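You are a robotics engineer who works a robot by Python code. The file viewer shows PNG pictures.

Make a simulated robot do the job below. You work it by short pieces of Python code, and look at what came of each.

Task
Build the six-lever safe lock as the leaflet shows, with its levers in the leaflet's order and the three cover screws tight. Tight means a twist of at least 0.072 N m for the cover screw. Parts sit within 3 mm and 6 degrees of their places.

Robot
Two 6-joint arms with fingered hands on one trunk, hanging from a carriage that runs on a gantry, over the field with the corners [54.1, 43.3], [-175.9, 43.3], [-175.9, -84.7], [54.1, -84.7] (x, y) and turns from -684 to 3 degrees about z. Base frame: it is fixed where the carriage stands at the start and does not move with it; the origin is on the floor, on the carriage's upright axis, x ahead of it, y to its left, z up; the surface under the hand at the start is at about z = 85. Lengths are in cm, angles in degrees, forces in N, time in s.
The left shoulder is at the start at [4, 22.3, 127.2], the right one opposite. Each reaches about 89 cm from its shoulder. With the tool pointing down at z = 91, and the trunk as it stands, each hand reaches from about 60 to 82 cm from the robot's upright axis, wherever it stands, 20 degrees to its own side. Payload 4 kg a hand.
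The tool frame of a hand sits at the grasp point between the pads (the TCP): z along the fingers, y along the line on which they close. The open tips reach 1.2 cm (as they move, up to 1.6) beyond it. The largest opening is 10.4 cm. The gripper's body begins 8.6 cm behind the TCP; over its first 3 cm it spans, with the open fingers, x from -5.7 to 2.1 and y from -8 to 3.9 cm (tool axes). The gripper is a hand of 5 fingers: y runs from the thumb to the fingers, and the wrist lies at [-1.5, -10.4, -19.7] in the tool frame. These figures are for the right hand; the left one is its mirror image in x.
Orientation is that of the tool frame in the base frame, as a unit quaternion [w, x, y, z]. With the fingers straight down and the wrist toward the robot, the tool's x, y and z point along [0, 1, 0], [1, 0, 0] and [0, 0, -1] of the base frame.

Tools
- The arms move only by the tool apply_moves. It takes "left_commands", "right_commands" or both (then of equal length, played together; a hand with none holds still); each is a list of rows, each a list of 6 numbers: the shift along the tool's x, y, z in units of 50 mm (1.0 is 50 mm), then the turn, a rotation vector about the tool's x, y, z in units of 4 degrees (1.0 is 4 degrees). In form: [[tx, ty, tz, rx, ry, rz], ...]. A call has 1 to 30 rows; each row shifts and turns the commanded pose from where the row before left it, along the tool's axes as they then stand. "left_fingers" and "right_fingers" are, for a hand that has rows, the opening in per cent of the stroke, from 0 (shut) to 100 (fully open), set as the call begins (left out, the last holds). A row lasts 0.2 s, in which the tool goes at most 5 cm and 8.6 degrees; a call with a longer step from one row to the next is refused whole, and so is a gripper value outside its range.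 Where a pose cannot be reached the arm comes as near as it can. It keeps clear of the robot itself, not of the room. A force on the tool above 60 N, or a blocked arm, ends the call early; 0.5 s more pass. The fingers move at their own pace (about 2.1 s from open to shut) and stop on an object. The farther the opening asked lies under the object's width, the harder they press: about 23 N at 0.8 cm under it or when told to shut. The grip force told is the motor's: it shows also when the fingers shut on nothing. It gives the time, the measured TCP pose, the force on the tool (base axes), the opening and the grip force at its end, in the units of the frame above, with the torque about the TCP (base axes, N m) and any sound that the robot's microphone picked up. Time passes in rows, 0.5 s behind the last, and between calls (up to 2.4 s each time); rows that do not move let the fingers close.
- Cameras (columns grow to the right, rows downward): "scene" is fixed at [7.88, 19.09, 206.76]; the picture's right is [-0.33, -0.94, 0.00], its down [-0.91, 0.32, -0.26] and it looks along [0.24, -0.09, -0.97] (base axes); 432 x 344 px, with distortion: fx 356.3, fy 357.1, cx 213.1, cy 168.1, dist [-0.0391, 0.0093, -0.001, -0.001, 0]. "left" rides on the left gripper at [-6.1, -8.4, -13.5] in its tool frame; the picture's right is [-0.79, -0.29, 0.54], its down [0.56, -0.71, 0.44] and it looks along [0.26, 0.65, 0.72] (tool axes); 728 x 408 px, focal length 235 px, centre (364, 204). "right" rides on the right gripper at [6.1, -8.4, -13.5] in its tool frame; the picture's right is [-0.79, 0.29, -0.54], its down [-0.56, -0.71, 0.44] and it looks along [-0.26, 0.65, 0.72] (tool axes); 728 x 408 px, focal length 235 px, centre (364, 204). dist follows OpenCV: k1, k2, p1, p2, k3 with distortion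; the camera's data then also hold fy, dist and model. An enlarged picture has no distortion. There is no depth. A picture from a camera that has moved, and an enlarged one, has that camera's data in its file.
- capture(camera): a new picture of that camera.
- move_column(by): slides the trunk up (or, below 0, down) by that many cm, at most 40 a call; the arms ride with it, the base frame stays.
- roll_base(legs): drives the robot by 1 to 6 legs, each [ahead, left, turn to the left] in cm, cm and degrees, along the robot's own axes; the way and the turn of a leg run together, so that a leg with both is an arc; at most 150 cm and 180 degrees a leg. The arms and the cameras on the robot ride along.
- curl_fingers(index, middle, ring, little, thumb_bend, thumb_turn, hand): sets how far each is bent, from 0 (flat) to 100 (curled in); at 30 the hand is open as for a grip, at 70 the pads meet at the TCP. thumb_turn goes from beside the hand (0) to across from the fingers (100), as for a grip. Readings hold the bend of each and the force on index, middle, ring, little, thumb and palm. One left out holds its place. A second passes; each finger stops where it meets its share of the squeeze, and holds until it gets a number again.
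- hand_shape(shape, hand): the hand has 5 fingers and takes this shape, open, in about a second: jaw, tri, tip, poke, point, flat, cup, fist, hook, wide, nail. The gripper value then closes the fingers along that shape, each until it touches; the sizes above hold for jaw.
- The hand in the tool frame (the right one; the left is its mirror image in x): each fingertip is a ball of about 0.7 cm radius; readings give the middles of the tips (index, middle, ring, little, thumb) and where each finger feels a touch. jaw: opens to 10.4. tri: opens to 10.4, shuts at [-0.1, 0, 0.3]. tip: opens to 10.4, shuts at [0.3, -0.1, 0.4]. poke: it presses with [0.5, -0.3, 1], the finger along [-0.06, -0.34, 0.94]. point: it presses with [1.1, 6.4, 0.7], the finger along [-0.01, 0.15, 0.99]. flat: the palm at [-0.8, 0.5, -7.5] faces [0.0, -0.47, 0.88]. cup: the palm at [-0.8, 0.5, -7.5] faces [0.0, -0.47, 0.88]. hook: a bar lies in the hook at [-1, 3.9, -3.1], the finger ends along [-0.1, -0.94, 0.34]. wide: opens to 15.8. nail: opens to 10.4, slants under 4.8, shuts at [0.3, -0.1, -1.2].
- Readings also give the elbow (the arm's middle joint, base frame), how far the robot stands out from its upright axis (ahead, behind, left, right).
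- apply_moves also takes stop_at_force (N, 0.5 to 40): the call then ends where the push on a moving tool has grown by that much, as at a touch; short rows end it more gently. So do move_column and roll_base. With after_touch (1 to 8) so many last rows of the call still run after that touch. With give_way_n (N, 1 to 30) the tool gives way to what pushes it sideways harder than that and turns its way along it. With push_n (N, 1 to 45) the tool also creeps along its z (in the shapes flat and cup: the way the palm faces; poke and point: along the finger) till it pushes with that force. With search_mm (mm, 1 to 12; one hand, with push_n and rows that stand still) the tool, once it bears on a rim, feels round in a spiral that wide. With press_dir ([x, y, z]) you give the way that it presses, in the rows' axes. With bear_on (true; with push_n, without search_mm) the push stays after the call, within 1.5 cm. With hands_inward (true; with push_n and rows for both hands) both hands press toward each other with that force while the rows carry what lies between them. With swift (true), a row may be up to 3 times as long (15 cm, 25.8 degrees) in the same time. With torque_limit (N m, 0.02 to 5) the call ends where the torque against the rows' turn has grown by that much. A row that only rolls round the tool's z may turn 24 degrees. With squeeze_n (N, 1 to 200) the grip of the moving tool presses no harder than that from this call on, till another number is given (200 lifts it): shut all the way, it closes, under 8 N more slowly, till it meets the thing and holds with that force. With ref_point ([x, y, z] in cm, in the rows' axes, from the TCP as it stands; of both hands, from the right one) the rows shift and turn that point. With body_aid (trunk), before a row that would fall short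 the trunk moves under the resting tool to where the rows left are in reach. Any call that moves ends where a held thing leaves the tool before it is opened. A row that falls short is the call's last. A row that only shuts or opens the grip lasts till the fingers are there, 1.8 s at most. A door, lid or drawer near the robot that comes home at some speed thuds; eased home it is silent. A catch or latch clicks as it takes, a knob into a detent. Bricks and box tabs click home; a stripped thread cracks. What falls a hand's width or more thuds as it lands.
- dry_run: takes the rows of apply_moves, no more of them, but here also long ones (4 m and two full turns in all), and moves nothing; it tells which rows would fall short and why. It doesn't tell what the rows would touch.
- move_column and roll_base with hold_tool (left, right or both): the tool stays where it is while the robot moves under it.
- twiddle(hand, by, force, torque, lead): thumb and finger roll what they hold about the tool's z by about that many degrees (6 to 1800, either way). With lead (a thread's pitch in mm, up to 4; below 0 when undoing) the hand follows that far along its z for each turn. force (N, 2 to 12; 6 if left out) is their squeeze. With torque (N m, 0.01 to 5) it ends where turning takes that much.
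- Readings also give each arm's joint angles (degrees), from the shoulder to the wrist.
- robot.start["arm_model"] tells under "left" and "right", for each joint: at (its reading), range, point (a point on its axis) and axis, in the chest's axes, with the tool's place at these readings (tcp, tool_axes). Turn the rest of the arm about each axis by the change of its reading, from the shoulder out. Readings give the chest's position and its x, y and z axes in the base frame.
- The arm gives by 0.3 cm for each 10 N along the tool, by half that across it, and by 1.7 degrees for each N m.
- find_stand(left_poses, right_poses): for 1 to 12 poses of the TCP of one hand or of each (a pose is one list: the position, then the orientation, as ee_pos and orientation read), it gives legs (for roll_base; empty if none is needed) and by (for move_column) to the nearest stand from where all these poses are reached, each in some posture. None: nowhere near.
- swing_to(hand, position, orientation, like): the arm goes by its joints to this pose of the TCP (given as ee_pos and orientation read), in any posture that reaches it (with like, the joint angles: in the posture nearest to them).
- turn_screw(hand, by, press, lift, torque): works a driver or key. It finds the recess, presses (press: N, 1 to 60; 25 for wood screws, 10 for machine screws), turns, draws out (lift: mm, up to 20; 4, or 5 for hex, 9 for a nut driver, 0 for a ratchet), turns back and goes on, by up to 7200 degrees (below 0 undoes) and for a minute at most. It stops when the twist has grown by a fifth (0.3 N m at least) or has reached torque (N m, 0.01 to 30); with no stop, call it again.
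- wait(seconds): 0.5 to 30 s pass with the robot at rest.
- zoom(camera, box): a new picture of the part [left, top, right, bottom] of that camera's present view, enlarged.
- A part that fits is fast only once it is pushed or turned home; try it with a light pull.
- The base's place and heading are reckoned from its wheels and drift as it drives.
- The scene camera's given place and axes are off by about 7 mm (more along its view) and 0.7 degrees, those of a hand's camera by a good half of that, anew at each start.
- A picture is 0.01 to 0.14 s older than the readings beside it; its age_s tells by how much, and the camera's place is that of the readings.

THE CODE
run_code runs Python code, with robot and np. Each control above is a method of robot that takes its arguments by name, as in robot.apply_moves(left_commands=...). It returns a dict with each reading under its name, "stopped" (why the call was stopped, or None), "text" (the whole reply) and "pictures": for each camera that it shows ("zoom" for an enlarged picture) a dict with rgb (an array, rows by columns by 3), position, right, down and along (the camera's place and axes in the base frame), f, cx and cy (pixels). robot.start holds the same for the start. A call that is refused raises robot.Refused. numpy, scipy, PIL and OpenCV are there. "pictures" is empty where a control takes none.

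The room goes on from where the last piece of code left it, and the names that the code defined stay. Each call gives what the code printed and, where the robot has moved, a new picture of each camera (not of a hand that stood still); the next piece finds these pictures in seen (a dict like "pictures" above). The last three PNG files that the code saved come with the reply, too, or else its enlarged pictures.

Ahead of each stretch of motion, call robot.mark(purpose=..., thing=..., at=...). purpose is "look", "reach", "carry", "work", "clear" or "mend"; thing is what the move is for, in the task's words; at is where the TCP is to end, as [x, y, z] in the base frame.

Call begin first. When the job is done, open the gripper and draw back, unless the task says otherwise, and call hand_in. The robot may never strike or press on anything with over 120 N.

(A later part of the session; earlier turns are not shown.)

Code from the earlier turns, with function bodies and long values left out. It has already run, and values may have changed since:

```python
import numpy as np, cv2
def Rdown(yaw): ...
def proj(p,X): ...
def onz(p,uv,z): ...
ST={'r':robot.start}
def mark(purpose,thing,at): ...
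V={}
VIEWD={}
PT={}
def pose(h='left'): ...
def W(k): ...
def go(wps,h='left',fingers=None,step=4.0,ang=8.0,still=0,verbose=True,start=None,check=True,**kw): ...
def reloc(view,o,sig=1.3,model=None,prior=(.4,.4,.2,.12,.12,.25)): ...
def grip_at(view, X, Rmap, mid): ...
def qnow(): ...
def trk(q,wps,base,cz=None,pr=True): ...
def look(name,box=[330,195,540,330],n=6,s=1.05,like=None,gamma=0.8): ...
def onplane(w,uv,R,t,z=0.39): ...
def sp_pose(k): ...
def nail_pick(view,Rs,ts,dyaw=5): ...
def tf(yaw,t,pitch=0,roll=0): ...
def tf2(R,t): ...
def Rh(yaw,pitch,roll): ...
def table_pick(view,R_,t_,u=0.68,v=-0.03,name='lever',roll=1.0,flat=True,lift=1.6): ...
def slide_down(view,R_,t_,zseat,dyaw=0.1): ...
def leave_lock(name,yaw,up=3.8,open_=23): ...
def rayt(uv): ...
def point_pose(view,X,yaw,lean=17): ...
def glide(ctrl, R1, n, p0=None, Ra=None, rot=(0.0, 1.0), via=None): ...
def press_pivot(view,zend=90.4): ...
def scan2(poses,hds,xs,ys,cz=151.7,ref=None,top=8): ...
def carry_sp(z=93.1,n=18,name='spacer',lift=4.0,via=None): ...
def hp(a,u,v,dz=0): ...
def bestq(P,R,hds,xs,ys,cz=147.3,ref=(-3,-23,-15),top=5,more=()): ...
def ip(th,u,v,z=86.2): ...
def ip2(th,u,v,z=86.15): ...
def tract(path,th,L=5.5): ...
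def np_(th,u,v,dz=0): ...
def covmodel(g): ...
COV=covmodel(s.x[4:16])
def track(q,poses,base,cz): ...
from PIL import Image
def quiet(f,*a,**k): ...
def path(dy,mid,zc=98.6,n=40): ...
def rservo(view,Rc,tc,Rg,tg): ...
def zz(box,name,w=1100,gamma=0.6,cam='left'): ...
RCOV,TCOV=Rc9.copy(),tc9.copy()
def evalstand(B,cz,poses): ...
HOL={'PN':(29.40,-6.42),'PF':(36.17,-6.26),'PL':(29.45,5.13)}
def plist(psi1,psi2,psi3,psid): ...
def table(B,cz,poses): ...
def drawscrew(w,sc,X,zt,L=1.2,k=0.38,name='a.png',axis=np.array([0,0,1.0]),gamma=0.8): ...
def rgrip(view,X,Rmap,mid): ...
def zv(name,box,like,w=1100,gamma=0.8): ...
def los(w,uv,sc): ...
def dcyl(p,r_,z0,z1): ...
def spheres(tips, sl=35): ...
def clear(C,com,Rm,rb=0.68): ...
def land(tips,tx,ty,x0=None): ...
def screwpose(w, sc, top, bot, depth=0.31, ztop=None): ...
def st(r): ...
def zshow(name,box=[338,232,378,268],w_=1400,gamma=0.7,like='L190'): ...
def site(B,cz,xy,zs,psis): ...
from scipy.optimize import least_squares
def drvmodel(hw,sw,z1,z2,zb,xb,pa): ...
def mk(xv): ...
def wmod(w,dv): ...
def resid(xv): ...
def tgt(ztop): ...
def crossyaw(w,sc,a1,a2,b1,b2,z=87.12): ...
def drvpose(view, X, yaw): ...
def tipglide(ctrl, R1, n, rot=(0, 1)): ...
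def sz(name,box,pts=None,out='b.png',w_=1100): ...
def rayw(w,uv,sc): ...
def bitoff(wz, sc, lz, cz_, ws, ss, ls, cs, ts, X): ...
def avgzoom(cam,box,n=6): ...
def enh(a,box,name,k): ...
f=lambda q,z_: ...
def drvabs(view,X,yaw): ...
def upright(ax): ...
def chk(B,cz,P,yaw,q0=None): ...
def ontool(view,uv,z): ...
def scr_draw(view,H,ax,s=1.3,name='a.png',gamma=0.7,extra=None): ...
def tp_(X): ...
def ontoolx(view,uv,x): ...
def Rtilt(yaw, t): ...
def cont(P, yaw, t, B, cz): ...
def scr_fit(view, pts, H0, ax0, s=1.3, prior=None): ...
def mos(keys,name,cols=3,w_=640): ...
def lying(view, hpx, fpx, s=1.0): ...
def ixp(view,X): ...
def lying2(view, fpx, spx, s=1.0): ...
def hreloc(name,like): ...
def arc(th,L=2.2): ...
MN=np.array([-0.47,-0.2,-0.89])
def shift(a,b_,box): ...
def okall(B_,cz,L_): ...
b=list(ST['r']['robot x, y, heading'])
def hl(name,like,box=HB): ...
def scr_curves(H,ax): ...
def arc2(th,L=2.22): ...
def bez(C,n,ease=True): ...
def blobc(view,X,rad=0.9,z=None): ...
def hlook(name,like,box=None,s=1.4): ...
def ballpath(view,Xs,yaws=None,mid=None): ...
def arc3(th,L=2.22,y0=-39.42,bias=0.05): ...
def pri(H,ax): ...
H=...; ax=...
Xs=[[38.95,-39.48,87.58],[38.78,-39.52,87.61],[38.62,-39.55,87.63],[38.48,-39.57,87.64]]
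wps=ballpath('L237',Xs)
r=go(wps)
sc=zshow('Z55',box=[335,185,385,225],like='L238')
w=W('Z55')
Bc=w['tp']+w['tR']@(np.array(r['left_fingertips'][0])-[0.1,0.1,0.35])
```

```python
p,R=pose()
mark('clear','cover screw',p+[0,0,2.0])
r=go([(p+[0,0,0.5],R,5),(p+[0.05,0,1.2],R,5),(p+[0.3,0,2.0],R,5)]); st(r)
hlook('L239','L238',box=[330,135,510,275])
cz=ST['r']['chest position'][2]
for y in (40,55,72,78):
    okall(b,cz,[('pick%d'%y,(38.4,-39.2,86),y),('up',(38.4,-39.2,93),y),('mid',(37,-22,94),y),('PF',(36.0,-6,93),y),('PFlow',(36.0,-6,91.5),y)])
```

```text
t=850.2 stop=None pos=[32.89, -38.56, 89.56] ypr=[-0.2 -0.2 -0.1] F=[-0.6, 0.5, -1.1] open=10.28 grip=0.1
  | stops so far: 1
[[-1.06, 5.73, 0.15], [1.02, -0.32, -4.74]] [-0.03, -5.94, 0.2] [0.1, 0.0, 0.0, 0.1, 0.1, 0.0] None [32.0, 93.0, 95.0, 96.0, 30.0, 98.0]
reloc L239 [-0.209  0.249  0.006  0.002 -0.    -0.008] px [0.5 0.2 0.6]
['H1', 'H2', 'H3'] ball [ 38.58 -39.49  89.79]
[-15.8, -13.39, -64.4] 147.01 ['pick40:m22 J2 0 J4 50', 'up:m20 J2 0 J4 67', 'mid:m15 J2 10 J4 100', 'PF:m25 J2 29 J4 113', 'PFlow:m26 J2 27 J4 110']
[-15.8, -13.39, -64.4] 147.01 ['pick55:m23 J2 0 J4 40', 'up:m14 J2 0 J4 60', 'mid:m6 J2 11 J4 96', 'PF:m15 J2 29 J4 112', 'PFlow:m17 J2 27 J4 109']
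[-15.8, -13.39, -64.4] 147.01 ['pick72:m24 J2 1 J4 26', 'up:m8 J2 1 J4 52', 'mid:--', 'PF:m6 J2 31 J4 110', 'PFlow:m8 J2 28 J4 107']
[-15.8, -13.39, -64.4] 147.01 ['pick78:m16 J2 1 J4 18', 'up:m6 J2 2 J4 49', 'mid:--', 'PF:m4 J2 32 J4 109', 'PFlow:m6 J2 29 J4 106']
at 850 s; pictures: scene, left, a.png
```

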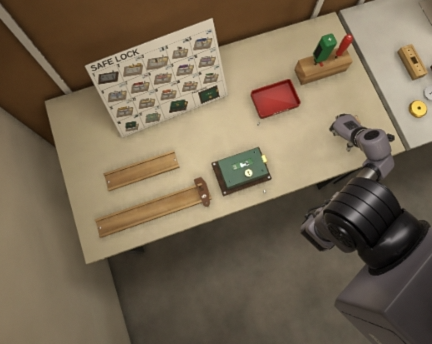

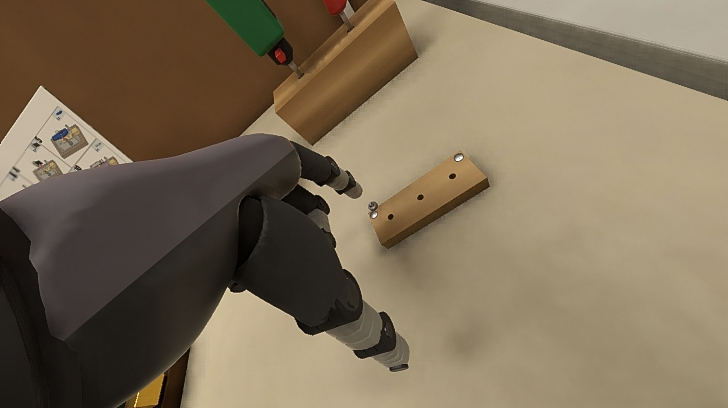

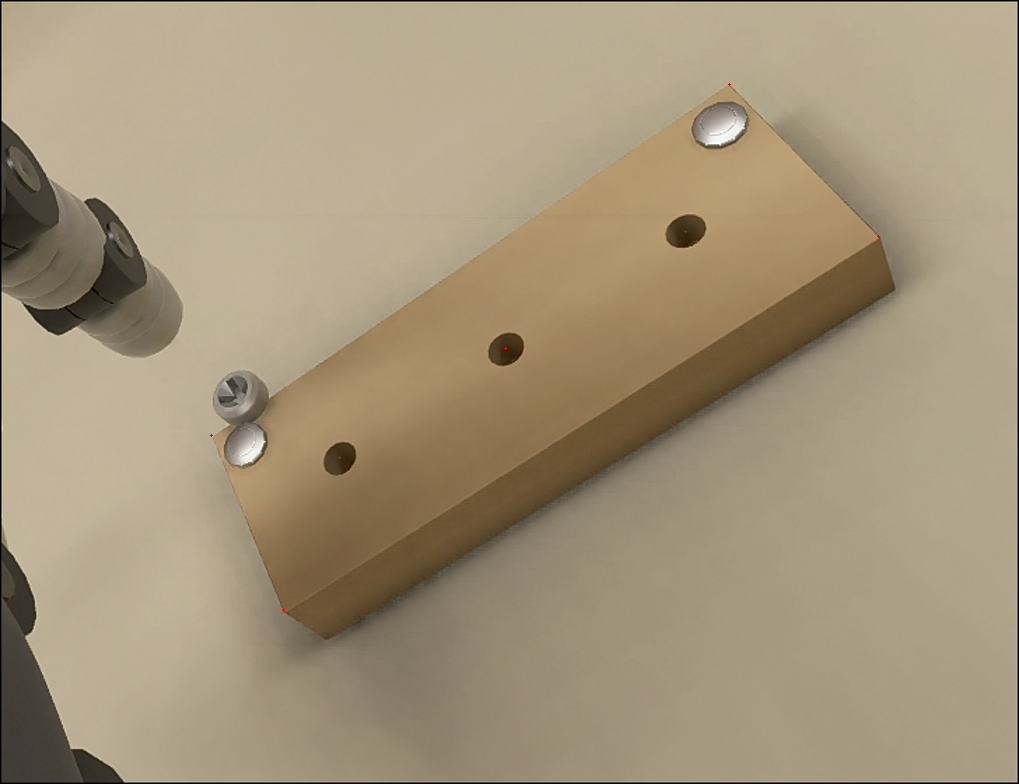

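```python
ims=[]
for k in ['Z44','Z45','Z46']:
    w=W(k); im=Image.fromarray(((w['rgb']/255.)**0.6*255).astype(np.uint8)).crop((200,0,650,408)).resize((900,816),Image.LANCZOS); ims.append(im)
M_=Image.new('RGB',(1800,816)); M_.paste(ims[0],(0,0)); M_.paste(ims[2],(900,0)); M_.save('a.png')
print([k for k in V if k.startswith('L2')][-45:])
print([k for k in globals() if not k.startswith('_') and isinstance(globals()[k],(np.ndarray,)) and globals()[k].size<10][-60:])
```

```text
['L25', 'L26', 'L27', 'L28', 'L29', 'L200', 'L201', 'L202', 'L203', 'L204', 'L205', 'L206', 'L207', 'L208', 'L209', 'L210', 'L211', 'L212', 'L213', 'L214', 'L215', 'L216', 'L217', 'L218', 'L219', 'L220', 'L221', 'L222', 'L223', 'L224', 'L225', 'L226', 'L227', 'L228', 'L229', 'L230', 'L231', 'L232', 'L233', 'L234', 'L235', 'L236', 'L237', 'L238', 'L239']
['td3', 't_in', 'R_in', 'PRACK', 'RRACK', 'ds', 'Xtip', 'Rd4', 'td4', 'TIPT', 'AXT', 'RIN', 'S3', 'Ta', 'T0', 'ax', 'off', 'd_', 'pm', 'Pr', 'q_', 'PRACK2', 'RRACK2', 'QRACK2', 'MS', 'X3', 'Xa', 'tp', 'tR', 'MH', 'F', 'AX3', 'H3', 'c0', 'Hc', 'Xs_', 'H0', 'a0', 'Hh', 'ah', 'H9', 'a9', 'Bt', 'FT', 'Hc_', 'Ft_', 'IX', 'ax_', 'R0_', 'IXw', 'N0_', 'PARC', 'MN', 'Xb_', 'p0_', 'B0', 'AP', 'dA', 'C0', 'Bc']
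at 850 s; pictures: a.png
```

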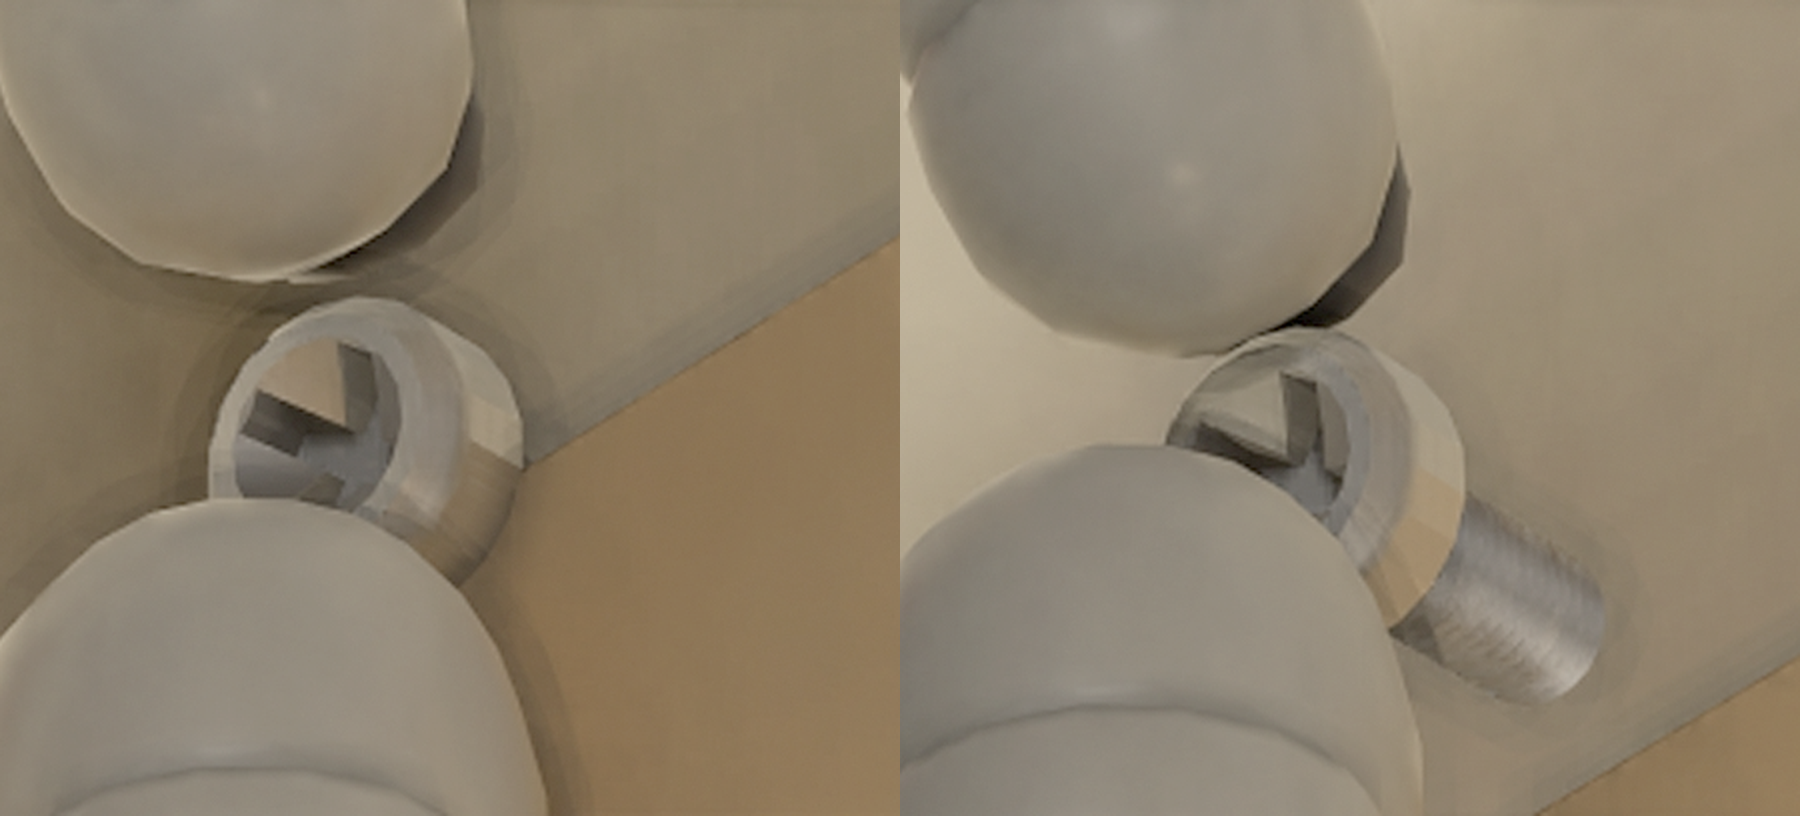

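```python
def sph(view,pts,off,r=None):
    w=W(view); D=[]
    for u,v in pts:
        o,d=rayw(w,np.array([(u-off)/2+200,v/2]),1.0); D.append(w['tR'].T@d)
    D=np.array(D); o=w['tR'].T@(w['position']-w['tp'])
    c=np.linalg.lstsq(D,np.ones(len(D)),rcond=None)[0]; ca=1/np.linalg.norm(c); c*=ca; sa=np.sqrt(1-ca*ca)
    print([( (o+c*(z-o[2])/c[2]).round(2).tolist(), round(sa*(z-o[2])/c[2],3)) for z in (-1.3,-1.5,-1.7)])
sph('Z46',[(915,130),(978,273),(1055,330),(1180,357),(1290,325),(1375,230),(1397,145)],900)
sph('Z46',[(900,560),(1010,470),(1110,445),(1200,452),(1290,495),(1345,550),(1410,680)],900)
sph('Z44',[(5,105),(70,210),(140,262),(270,282),(385,235),(448,165),(472,85)],0)
sph('Z44',[(0,635),(90,545),(160,512),(260,499),(350,513),(420,555),(490,635)],0)
def cv(p,off): return [((u-off)/2+200,v/2) for u,v in p]
for k,off,pts in (('Z46',900,{0:[(1195,410),(1240,362),(1290,343),(1335,370),(1352,420),(1340,490)],3:[(1420,375),(1455,430),(1465,490),(1445,565),(1395,625)],5:[(1600,600),(1602,650),(1575,688),(1535,704)],'sh':[(1470,497),(1560,555),(1400,638),(1480,685)]}),):
    w=W(k)
    for y_ in (-0.1,-0.15,-0.2):
        pr=lambda H,ax:[((w['tR'].T@(H-w['tp']))[1]-y_)*500]
        H,ax=scr_fit(k,{a:cv(p,off) for a,p in pts.items()},w['tp']+w['tR']@np.array([-0.45,y_,-1.0]),w['tR'][:,2],s=1.0,prior=pr)
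print(ontool('Z46',cv([(1405,255)],900)[0],-0.85),ontool('Z46',cv([(1335,325)],900)[0],-0.85))
```

```text
[([-0.67, 0.85, -1.3], np.float64(0.719)), ([-0.76, 0.71, -1.5], np.float64(0.707)), ([-0.85, 0.56, -1.7], np.float64(0.695))]
[([0.04, -0.88, -1.3], np.float64(0.803)), ([-0.06, -1.0, -1.5], np.float64(0.789)), ([-0.17, -1.12, -1.7], np.float64(0.776))]
[([-0.68, 1.11, -1.3], np.float64(0.717)), ([-0.77, 0.96, -1.5], np.float64(0.705)), ([-0.86, 0.81, -1.7], np.float64(0.693))]
[([0.04, -1.06, -1.3], np.float64(0.806)), ([-0.07, -1.18, -1.5], np.float64(0.793)), ([-0.17, -1.29, -1.7], np.float64(0.779))]
rms 3.5 in tool [-0.48 -0.1  -0.93] [ 0.07 -0.01  1.  ]
rms 3.4 in tool [-0.52 -0.15 -1.01] [ 0.07 -0.01  1.  ]
rms 3.3 in tool [-0.55 -0.2  -1.09] [ 0.07 -0.    1.  ]
[-1.06   0.262 -0.85 ] [-0.774  0.189 -0.85 ]
at 850 s; pictures: none, as the robot has not moved
```

```python
cz=ST['r']['chest position'][2]; print(HOL)
for cz_ in (147,150,153):
  for y in (10,25,40):
    okall(b,cz_,[('y%d s3'%y,(38.4,-39.2,86),y),('s2',(46.9,-12,86),y),('s2up',(46.9,-12,93),y),('PF',(36.2,-5.9,93),y),('PN',(29.4,-6,93),y),('PNlo',(29.4,-6,91.5),y),('PL',(29.4,5.5,93),y),('s1',(23.3,-5.3,86),y+15)])
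```

```text
{'PN': (29.4, -6.42), 'PF': (36.17, -6.26), 'PL': (29.45, 5.13)}
[-15.8, -13.39, -64.4] 147 ['y10 s3:m24 J2 1 J4 64', 's2:m40 J2 31 J4 86', 's2up:m31 J2 42 J4 102', 'PF:m13 J2 35 J4 114', 'PN:m12 J2 20 J4 118', 'PNlo:m14 J2 18 J4 115', 'PL:--', 's1:m19 J2 2 J4 104']
[-15.8, -13.39, -64.4] 147 ['y25 s3:m23 J2 0 J4 57', 's2:m45 J2 29 J4 84', 's2up:m36 J2 38 J4 100', 'PF:m19 J2 32 J4 114', 'PN:m17 J2 16 J4 118', 'PNlo:m19 J2 15 J4 115', 'PL:--', 's1:m23 J2 1 J4 104']
[-15.8, -13.39, -64.4] 147 ['y40 s3:m22 J2 0 J4 50', 's2:m37 J2 27 J4 81', 's2up:m26 J2 35 J4 97', 'PF:m25 J2 30 J4 113', 'PN:m23 J2 15 J4 117', 'PNlo:m24 J2 14 J4 114', 'PL:m0 J2 31 J4 118', 's1:m25 J2 2 J4 104']
[-15.8, -13.39, -64.4] 150 ['y10 s3:m24 J2 1 J4 55', 's2:m43 J2 28 J4 78', 's2up:m35 J2 36 J4 95', 'PF:m17 J2 30 J4 107', 'PN:m15 J2 17 J4 111', 'PNlo:m17 J2 16 J4 108', 'PL:--', 's1:m22 J2 2 J4 97']
[-15.8, -13.39, -64.4] 150 ['y25 s3:m23 J2 0 J4 48', 's2:m48 J2 26 J4 76', 's2up:m40 J2 33 J4 94', 'PF:m22 J2 27 J4 107', 'PN:m20 J2 14 J4 111', 'PNlo:m21 J2 13 J4 108', 'PL:m1 J2 27 J4 109', 's1:m24 J2 1 J4 97']
[-15.8, -13.39, -64.4] 150 ['y40 s3:m22 J2 0 J4 39', 's2:m42 J2 24 J4 73', 's2up:m30 J2 31 J4 91', 'PF:m28 J2 26 J4 107', 'PN:m25 J2 13 J4 111', 'PNlo:m26 J2 12 J4 108', 'PL:m5 J2 26 J4 111', 's1:m25 J2 2 J4 97']
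[-15.8, -13.39, -64.4] 153 ['y10 s3:m24 J2 1 J4 45', 's2:m47 J2 25 J4 69', 's2up:m39 J2 32 J4 88', 'PF:m21 J2 26 J4 100', 'PN:m18 J2 15 J4 105', 'PNlo:m20 J2 14 J4 101', 'PL:m2 J2 26 J4 99', 's1:m25 J2 2 J4 89']
[-15.8, -13.39, -64.4] 153 ['y25 s3:m23 J2 0 J4 36', 's2:m46 J2 23 J4 67', 's2up:m44 J2 30 J4 86', 'PF:m26 J2 24 J4 101', 'PN:m22 J2 12 J4 105', 'PNlo:m24 J2 12 J4 101', 'PL:m6 J2 23 J4 102', 's1:m24 J2 1 J4 89']
[-15.8, -13.39, -64.4] 153 ['y40 s3:m21 J2 0 J4 23', 's2:m45 J2 22 J4 64', 's2up:m35 J2 28 J4 84', 'PF:m30 J2 22 J4 100', 'PN:m27 J2 12 J4 104', 'PNlo:m28 J2 11 J4 101', 'PL:m10 J2 23 J4 104', 's1:m25 J2 2 J4 89']
at 850 s; pictures: none, as the robot has not moved
```

```python
S2=np.array([46.92,-12.36,87.2])
P1,R1=grip_at('L239',S2+[0,0,2.2],Rdown(25),MN); print(P1)
p,R=pose()
wps=glide([p+[1,4,2.5],P1+[-4,-4,4],P1+[0,0,2],P1],R1,14)
trk(qnow(),wps,b)
mark('reach','cover screw',P1)
r=go(wps,fingers=20,squeeze_n=200); st(r)
look('L240',box=[330,150,500,300],n=4,s=1.3,like='L239',gamma=0.7)
w=W('L240'); print(w['tp'], proj(w,[S2])[0]*1.3)
```

```text
[ 47.108 -12.097  88.503]
q [-23.  32.  90.  -7. -72. 104.] margin 19 J2min -4 err 0.00 ymax 9 maxstep 4
t=853.3 stop=None pos=[46.93, -12.26, 88.14] ypr=[25.1  0.1 -0.1] F=[-0.9, 0.7, 0.3] open=2.11 grip=0.0
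  | stops so far: 1
[[-0.72, 1.67, -1.25], [0.98, -0.31, -4.72]] [-0.09, -1.84, -1.3] [0.0, 0.0, 0.0, 0.0, 0.1, 0.0] None [72.0, 93.0, 95.0, 96.0, 50.0, 100.0]
[ 46.781 -11.896  88.312] [244.953 560.584]
at 853 s; pictures: scene, left, a.png
```

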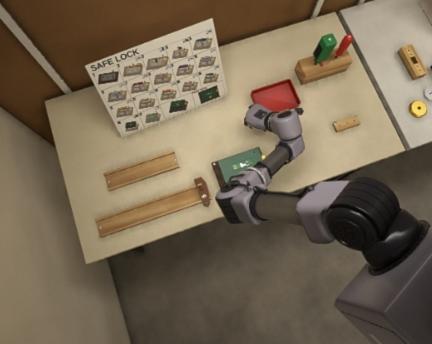

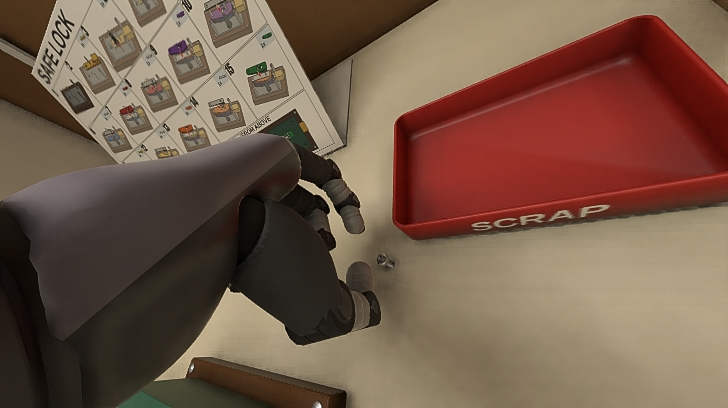

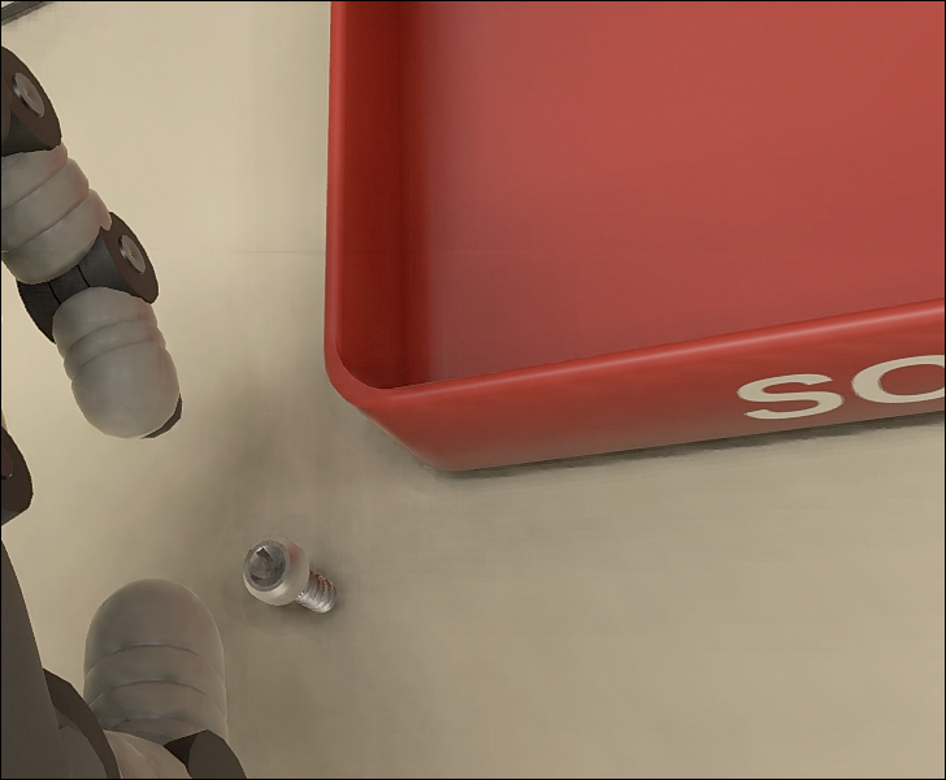

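```python
print({k:PT[k].round(2).tolist() for k in ['wFL','wFR','wNL','wNR','cFL','cFR','cNL','cNR','PF','PN','PL','scr2','scr1']})
print(COV if len(str(COV))<1500 else list(COV)); print(RCOV,TCOV)
look('L240b',box=[170,340,370,408],n=4,s=1.3,like='L239',gamma=0.6)
w=W('L240b'); print({k:(proj(w,[PT[k]])[0]*1.3).round(0).tolist() for k in ('wFL','wFR')})
Image.open('a.png').save('b.png')
sc=zshow('Z56',box=[362,246,410,276],like='L239')
```

```text
{'wFL': [38.12, 7.5, 87.5], 'wFR': [38.04, -8.84, 87.5], 'wNL': [27.35, 7.54, 87.5], 'wNR': [27.29, -8.77, 87.5], 'cFL': [37.12, 6.22, 87.77], 'cFR': [37.04, -7.56, 87.76], 'cNL': [28.33, 6.26, 87.77], 'cNR': [28.28, -7.5, 87.77], 'PF': [36.15, -6.26, 91.94], 'PN': [29.38, -6.42, 91.94], 'PL': [29.44, 5.13, 91.94], 'scr2': [46.92, -12.36, 87.14], 'scr1': [23.23, -5.61, 87.07]}
{'PN': array([-3.343, -5.778,  0.   ]), 'PF': array([ 3.43 , -5.619,  0.   ]), 'PL': array([-3.33,  5.72,  0.  ]), 'kNR': array([-4.814, -7.278,  0.   ]), 'kNL': array([-4.814,  7.179,  0.   ]), 'kFL': array([4.664, 7.179, 0.   ]), 'kFR': array([ 4.664, -7.278,  0.   ]), 'bNR': array([-4.814, -7.278, -4.78 ]), 'bNL': array([-4.814,  7.179, -4.78 ]), 'bFL': array([ 4.664,  7.179, -4.78 ]), 'bFR': array([ 4.664, -7.278, -4.78 ]), 'wiNR': array([-0.11 , -3.837,  0.   ]), 'wiFR': array([ 1.926, -3.837,  0.   ]), 'wiNL': array([-0.11 ,  3.377,  0.   ]), 'wiFL': array([1.926, 3.377, 0.   ]), 'boss': array([-2.806, -0.8  ,  1.424]), 'nN': array([-0.701, -7.278, -4.78 ]), 'nF': array([ 2.489, -7.278, -4.78 ])}
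[[ 1.     0.006  0.002]
 [-0.006  1.    -0.005]
 [-0.002  0.005  1.   ]] [32.844 -0.642 92.214]
{'wFL': [118.0, 307.0], 'wFR': [768.0, 514.0]}
at 853 s; pictures: b.png, a.png
```

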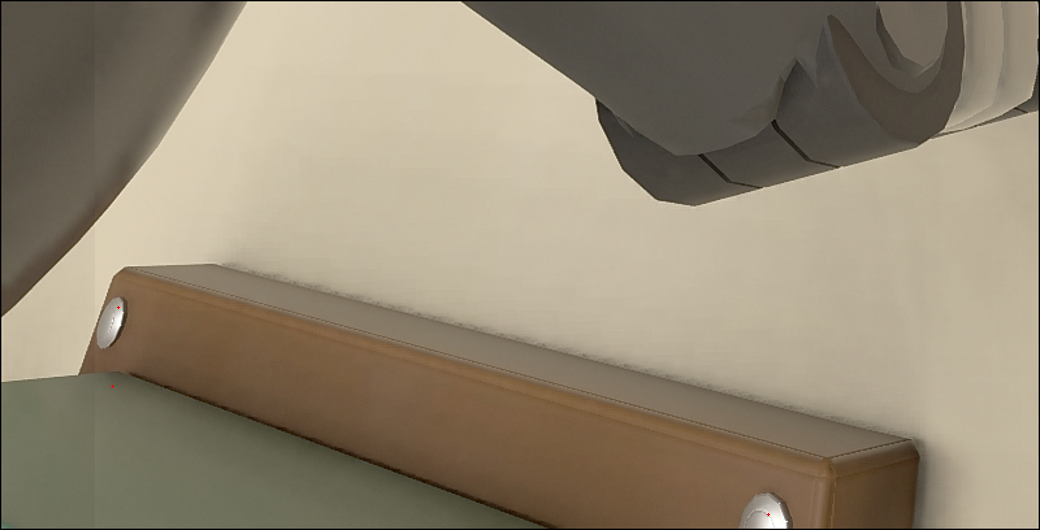

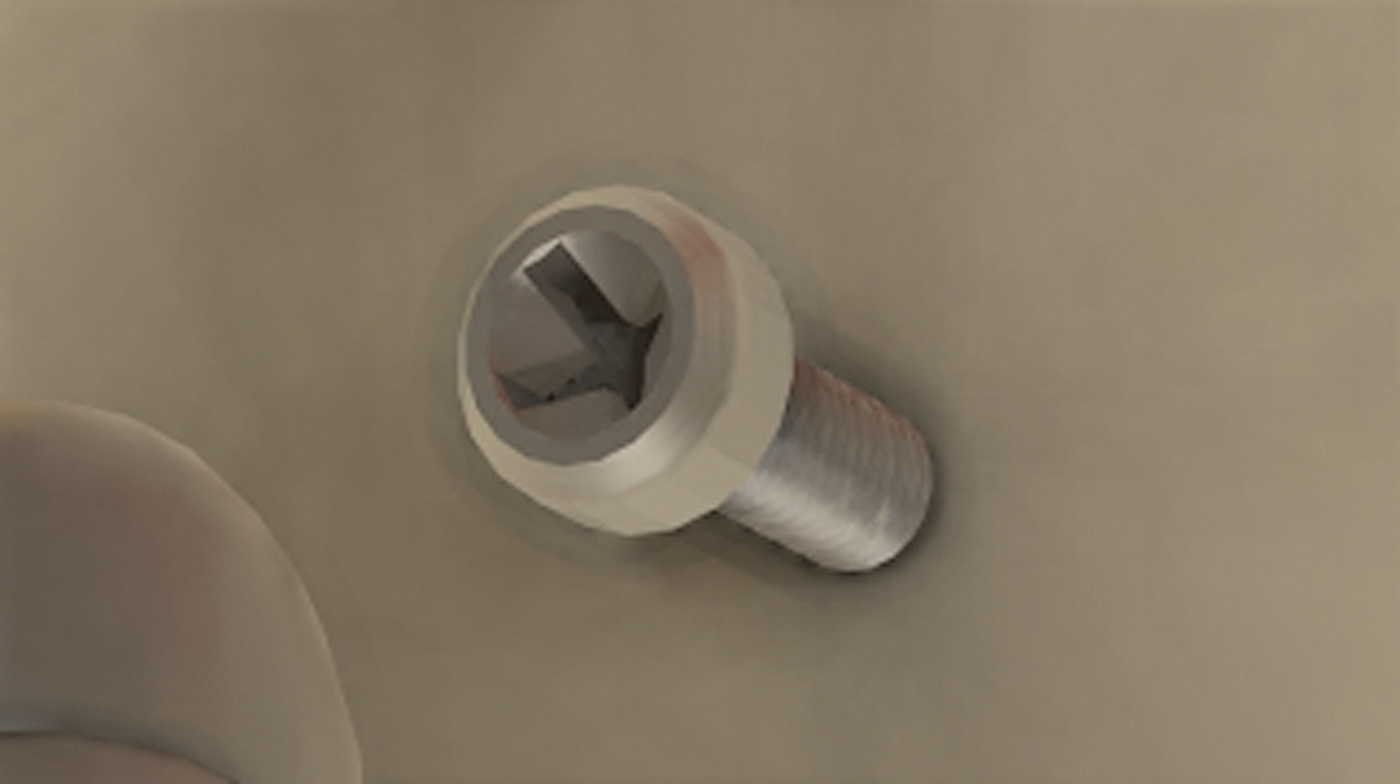

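```python
reloc('L240b',{'wFL':np.array((111,322))/1.3,'wFR':np.array((765,522))/1.3},prior=(0.4,0.4,0.1,0.06,0.06,0.2))
for k in ('L240','Z56'): VIEWD[k]=VIEWD['L240b'].copy()
w=W('Z56'); print(w['tp'])
for z in (87.15,87.2,87.25): print(onz(w,np.array((580,335))/sc,z)[0].round(2))
pts={1:[(467,370),(480,285),(530,222),(590,204),(660,230),(694,300),(680,380),(630,445),(565,464),(500,440)],0:[(487,350),(510,265),(590,230),(650,255),(672,310),(640,405),(560,440),(505,405)],2:[(459,370),(470,290),(540,205),(620,185),(490,465)],3:[(790,325),(793,385),(755,470),(715,512),(635,537),(755,248)],5:[(930,460),(930,510),(895,557),(850,572)],'sh':[(800,360),(900,420),(720,510),(810,560)]}
vert=lambda H,ax:[ax[0]*3000,ax[1]*3000]
H,ax=scr_fit('Z56',pts,np.array([46.9,-12.4,87.2]),np.array([0,0,-1.]),s=sc,prior=vert); print(H.round(3)); scr_draw('Z56',H,ax,s=sc)
```

```text
reloc L240b [-0.149  0.152 -0.006 -0.015 -0.    -0.448] px [1.2 0.8]
[ 46.841 -11.992  88.3  ]
[ 46.88 -12.8   87.15]
[ 46.87 -12.82  87.2 ]
[ 46.85 -12.85  87.25]
rms 2.4 in tool [-0.82 -0.4   0.95] [-0.  0.  1.]
[ 46.82  -12.906  87.35 ]
at 853 s; pictures: a.png
```

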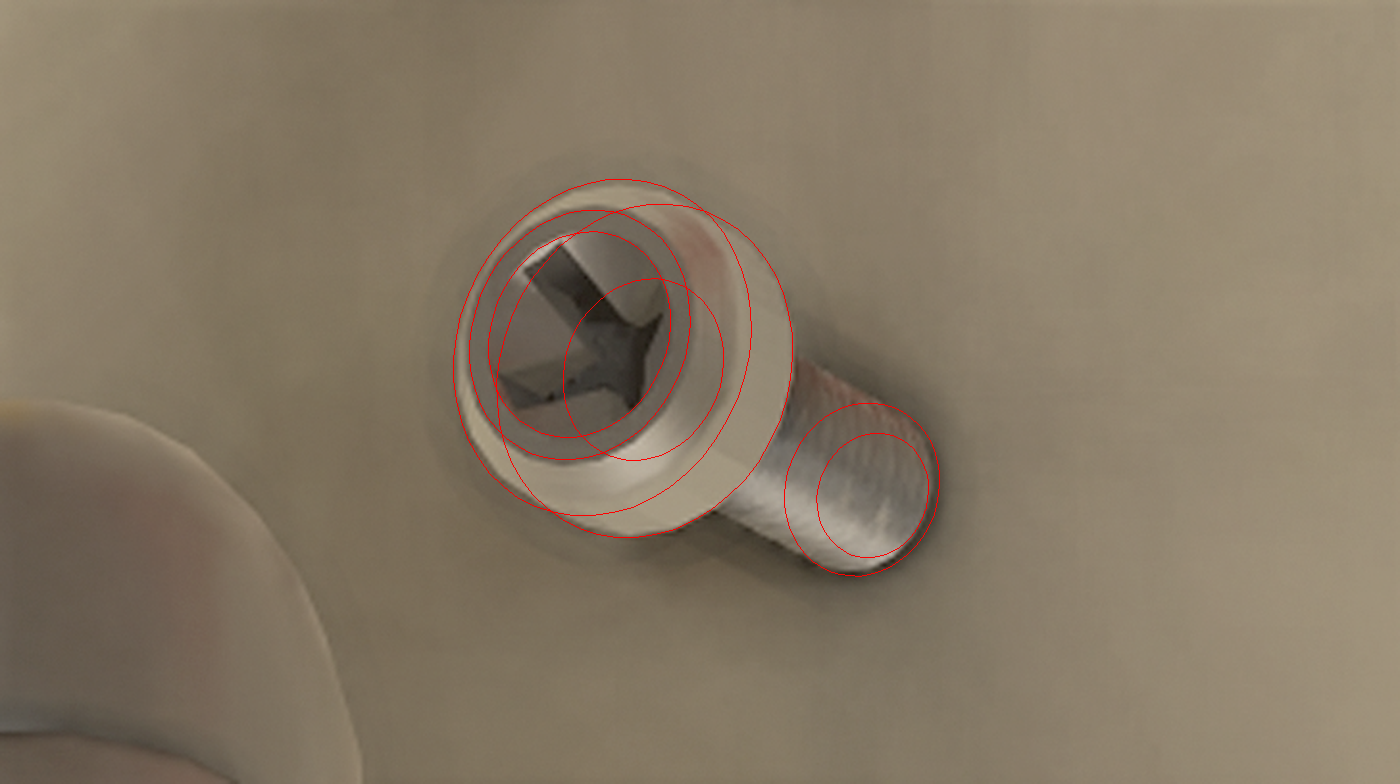

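```python
S2=np.array([46.87,-12.82,87.2]); MT=np.array([-0.42,-0.15,-1.05])
P1,R1=rgrip('Z56',S2+[0,0,0.12],Rdown(25),MT); p,R=pose(); print(P1-p)
mark('reach','cover screw',P1)
r=go([(p+(P1-p)*[0.6,0.6,0.3],R1,5),(p+(P1-p)*[1,1,0.6],R1,5),(p+(P1-p)*[1,1,0.85],R1,5),(P1,R1,5)],fingers=14); st(r)
look('L241b',box=[170,330,370,408],n=4,s=1.3,like='L240b',gamma=0.6)
w=W('L241b'); print({k:(proj(w,[PT[k]])[0]*1.3).round(0).tolist() for k in ('wFL','wFR')})
Image.open('a.png').save('b.png')
ZB=[333,230,387,266]
sc=zshow('Z57',box=ZB,like='L240b')
```

```text
[-0.01  -0.383 -2.03 ]
t=854.3 stop=None pos=[47.01, -12.63, 86.43] ypr=[25.5  0.1  0.1] F=[0.9, 0.5, -0.8] open=1.24 grip=0.0
  | stops so far: 1
[[-0.7, 1.32, -1.2], [0.98, -0.32, -4.71]] [-0.06, -1.44, -1.35] [0.0, 0.0, 0.0, 0.1, 0.0, 0.0] None [73.0, 93.0, 95.0, 96.0, 50.0, 100.0]
{'wFL': [-26.0, 316.0], 'wFR': [598.0, 550.0]}
at 854 s; pictures: scene, left, b.png, a.png
```

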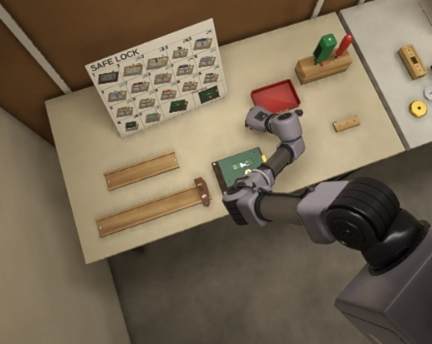

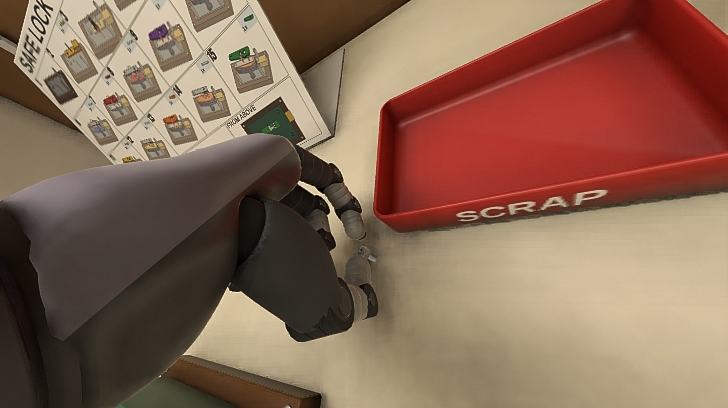

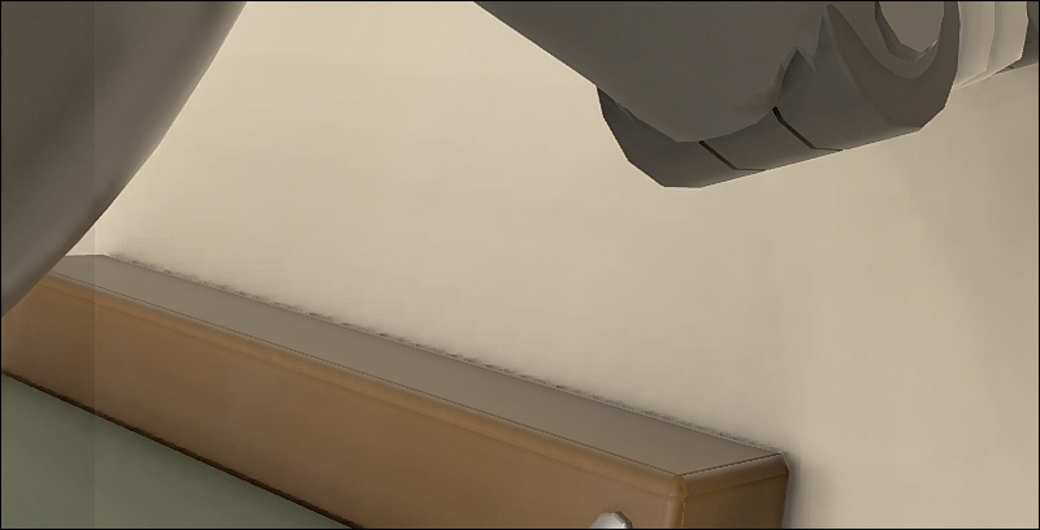

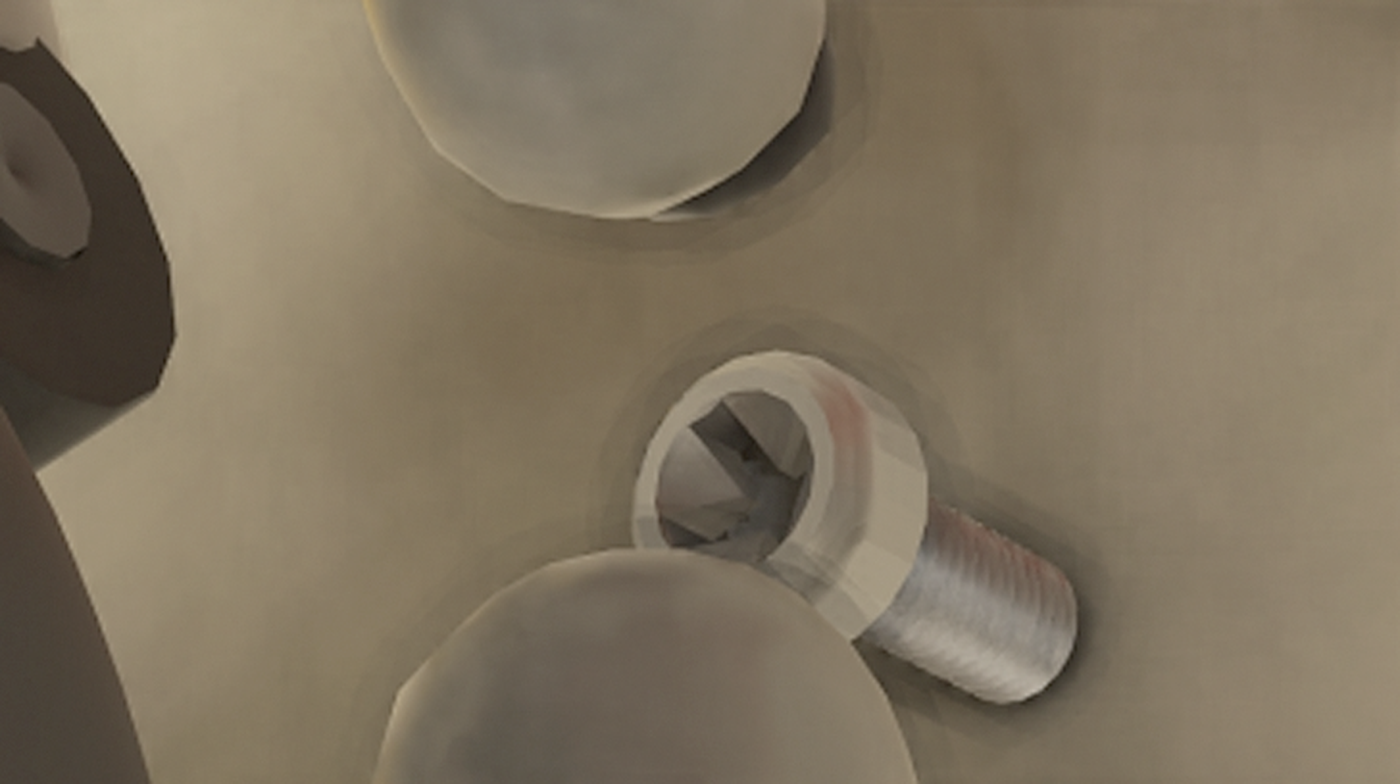

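```python
def multi(obs,like,prior=(0.4,0.4,0.3,0.1,0.1,0.2),sig=1.5):
    # obs: [(view,X,uv)] all taken at one pose; sets VIEWD of these views
    views=list({o[0] for o in obs}); d0=VIEWD[like].copy()
    def res(x):
        for v in views: VIEWD[v]=x
        ws={v:W(v) for v in views}
        return np.r_[np.concatenate([(proj(ws[v],[X])[0]-np.array(uv))/ws[v]['f']*1000/sig for v,X,uv in obs]),(x-d0)/np.array(prior)]
    o=least_squares(res,d0); rr=res(o.x); print('multi',o.x.round(3),'res',np.round(rr[:-6]*sig,1)); return o.x
print(VIEWD['L240b'])
w=W('L240b')
PT['bdFRb']=onz(w,np.array((913,440))/1.3,85.47)[0]; PT['bdFLb']=onz(w,np.array((218,264))/1.3,85.47)[0]; PT['bdFRt']=onz(w,np.array((828,458))/1.3,87.35)[0]
print(PT['bdFRb'],PT['bdFLb'],PT['bdFRt'])
pts={1:[(640,490),(665,415),(720,372),(770,368),(815,400),(833,460),(815,530)],0:[(655,500),(685,430),(725,400),(770,392),(810,440),(808,495)],2:[(633,520),(645,455),(700,380),(775,351)],3:[(927,480),(922,545),(890,605),(853,638),(900,420)],5:[(1076,600),(1075,645),(1045,688),(1005,703)],'sh':[(940,505),(1050,568),(870,643),(960,688)]}
H,ax=scr_fit('Z57',pts,np.array([46.9,-12.8,87.2]),np.array([0,0,-1.]),s=sc,prior=vert); print(H.round(3)); scr_draw('Z57',H,ax,s=sc)
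uvH=proj(W('Z57'),[H])[0]; print(uvH*sc)
multi([('L241b',PT['bdFRb'],np.array((783,452))/1.3),('L241b',PT['bdFLb'],np.array((105,255))/1.3),('L241b',PT['bdFRt'],np.array((681,474))/1.3),('Z57',S2,uvH)],'L240b',sig=1.0)
w=W('Z57'); print(w['tp'], 'head in tool', (w['tR'].T@(S2-w['tp'])).round(2))
```

```text
[-0.149  0.152 -0.006 -0.015 -0.    -0.448]
[38.681 -9.41  85.47 ] [38.874  8.207 85.47 ] [38.738 -9.553 87.35 ]
rms 2.0 in tool [-0.35 -0.15 -0.79] [-0. -0.  1.]
[ 46.885 -12.792  87.039]
[735.064 481.359]
multi [-0.172  0.12   0.164 -0.14   0.019 -0.448] res [ 1.1  0.6  0.7  0.3 -1.6 -0.5  0.2 -0.2]
[ 46.855 -12.441  86.416] head in tool [-0.35 -0.15 -0.78]
at 854 s; pictures: a.png
```

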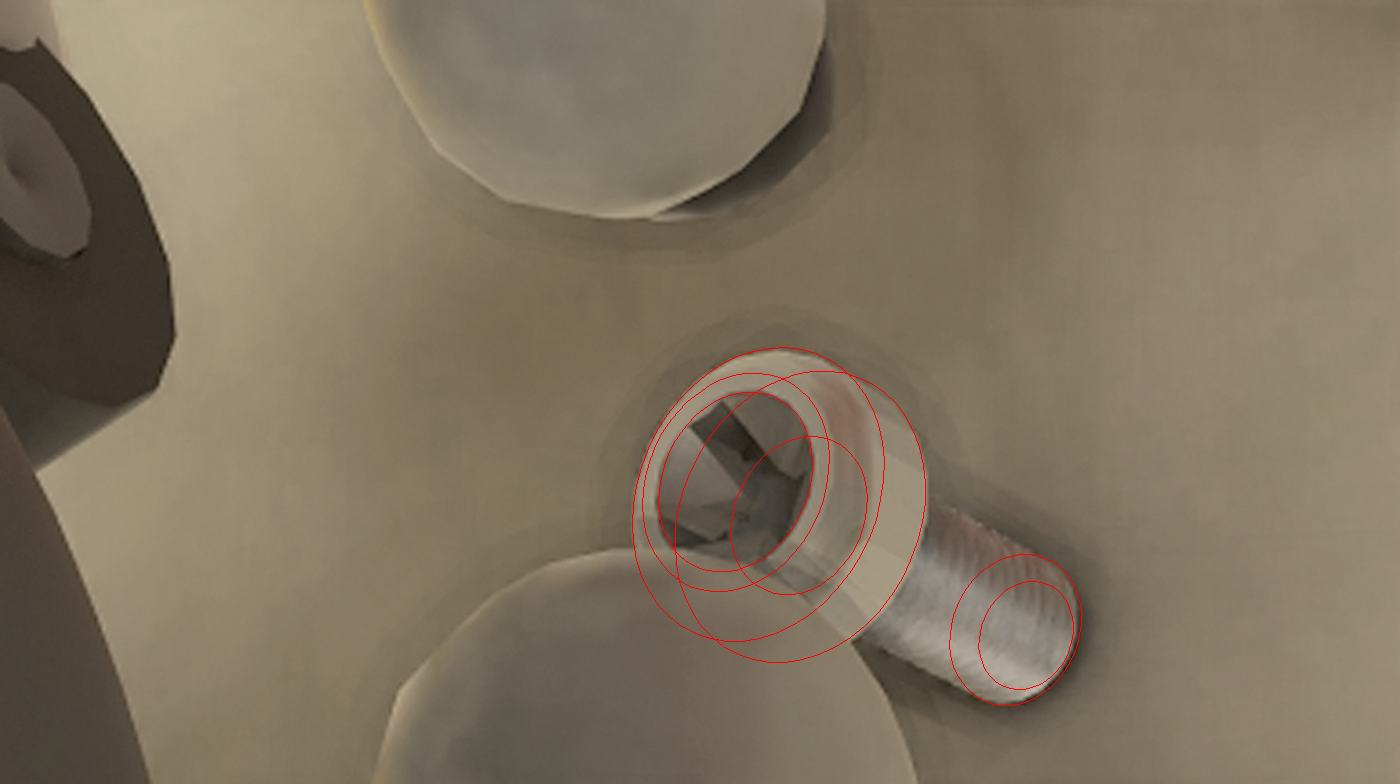

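```python
MT=np.array([-0.45,-0.15,-1.1])
P1,R1=rgrip('Z57',S2,Rdown(25),MT); p,R=pose(); print(P1-p)
r=go([((p+P1)/2,R1,5),(P1,R1,5),(P1,R1,5)],fingers=9); st(r)
look('L242b',box=[170,330,370,408],n=4,s=1.3,like='L241b',gamma=0.6)
Image.open('a.png').save('b.png')
sc=zshow('Z58',box=ZB,like='L241b')
print(shift(V['Z57']['rgb'],V['Z58']['rgb'],(480,250,580,390)))
```

```text
[-0.04   0.093 -0.316]
t=855.4 stop=None pos=[46.89, -12.47, 85.89] ypr=[25.5  0.1  0.1] F=[0.4, -0.1, -0.8] open=0.78 grip=0.0
  | stops so far: 1
[[-0.73, 1.11, -1.2], [0.99, -0.38, -4.72]] [-0.08, -1.16, -1.27] [0.0, 0.1, 0.0, 0.0, 0.0, 0.0] None [74.0, 93.0, 95.0, 96.0, 51.0, 100.0]
Traceback (most recent call last):
  File "code573", line 7, in <module>
    print(shift(V['Z57']['rgb'],V['Z58']['rgb'],(480,250,580,390)))
          ~~~~~^^^^^^^^^^^^^^^^^^^^^^^^^^^^^^^^^^^^^^^^^^^^^^^^^^^
  File "code529", line 4, in shift
    M=np.eye(2,3,dtype=np.float32); cc,M=cv2.findTransformECC(A,B,M,cv2.MOTION_TRANSLATION,(3,100,1e-6),None,3); return M[:,2].round(2),round(cc,3)
                                         ~~~~~~~~~~~~~~~~~~~~^^^^^^^^^^^^^^^^^^^^^^^^^^^^^^^^^^^^^^^^^^^^^^^^^^
cv2.error: OpenCV(4.12.0) /io/opencv/modules/video/src/ecc.cpp:589: error: (-7:Iterations do not converge) The algorithm stopped before its convergence. The correlation is going to be minimized. Images may be uncorrelated or non-overlapped in function 'findTransformECC'
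at 855 s; pictures: scene, left, b.png, a.png
```

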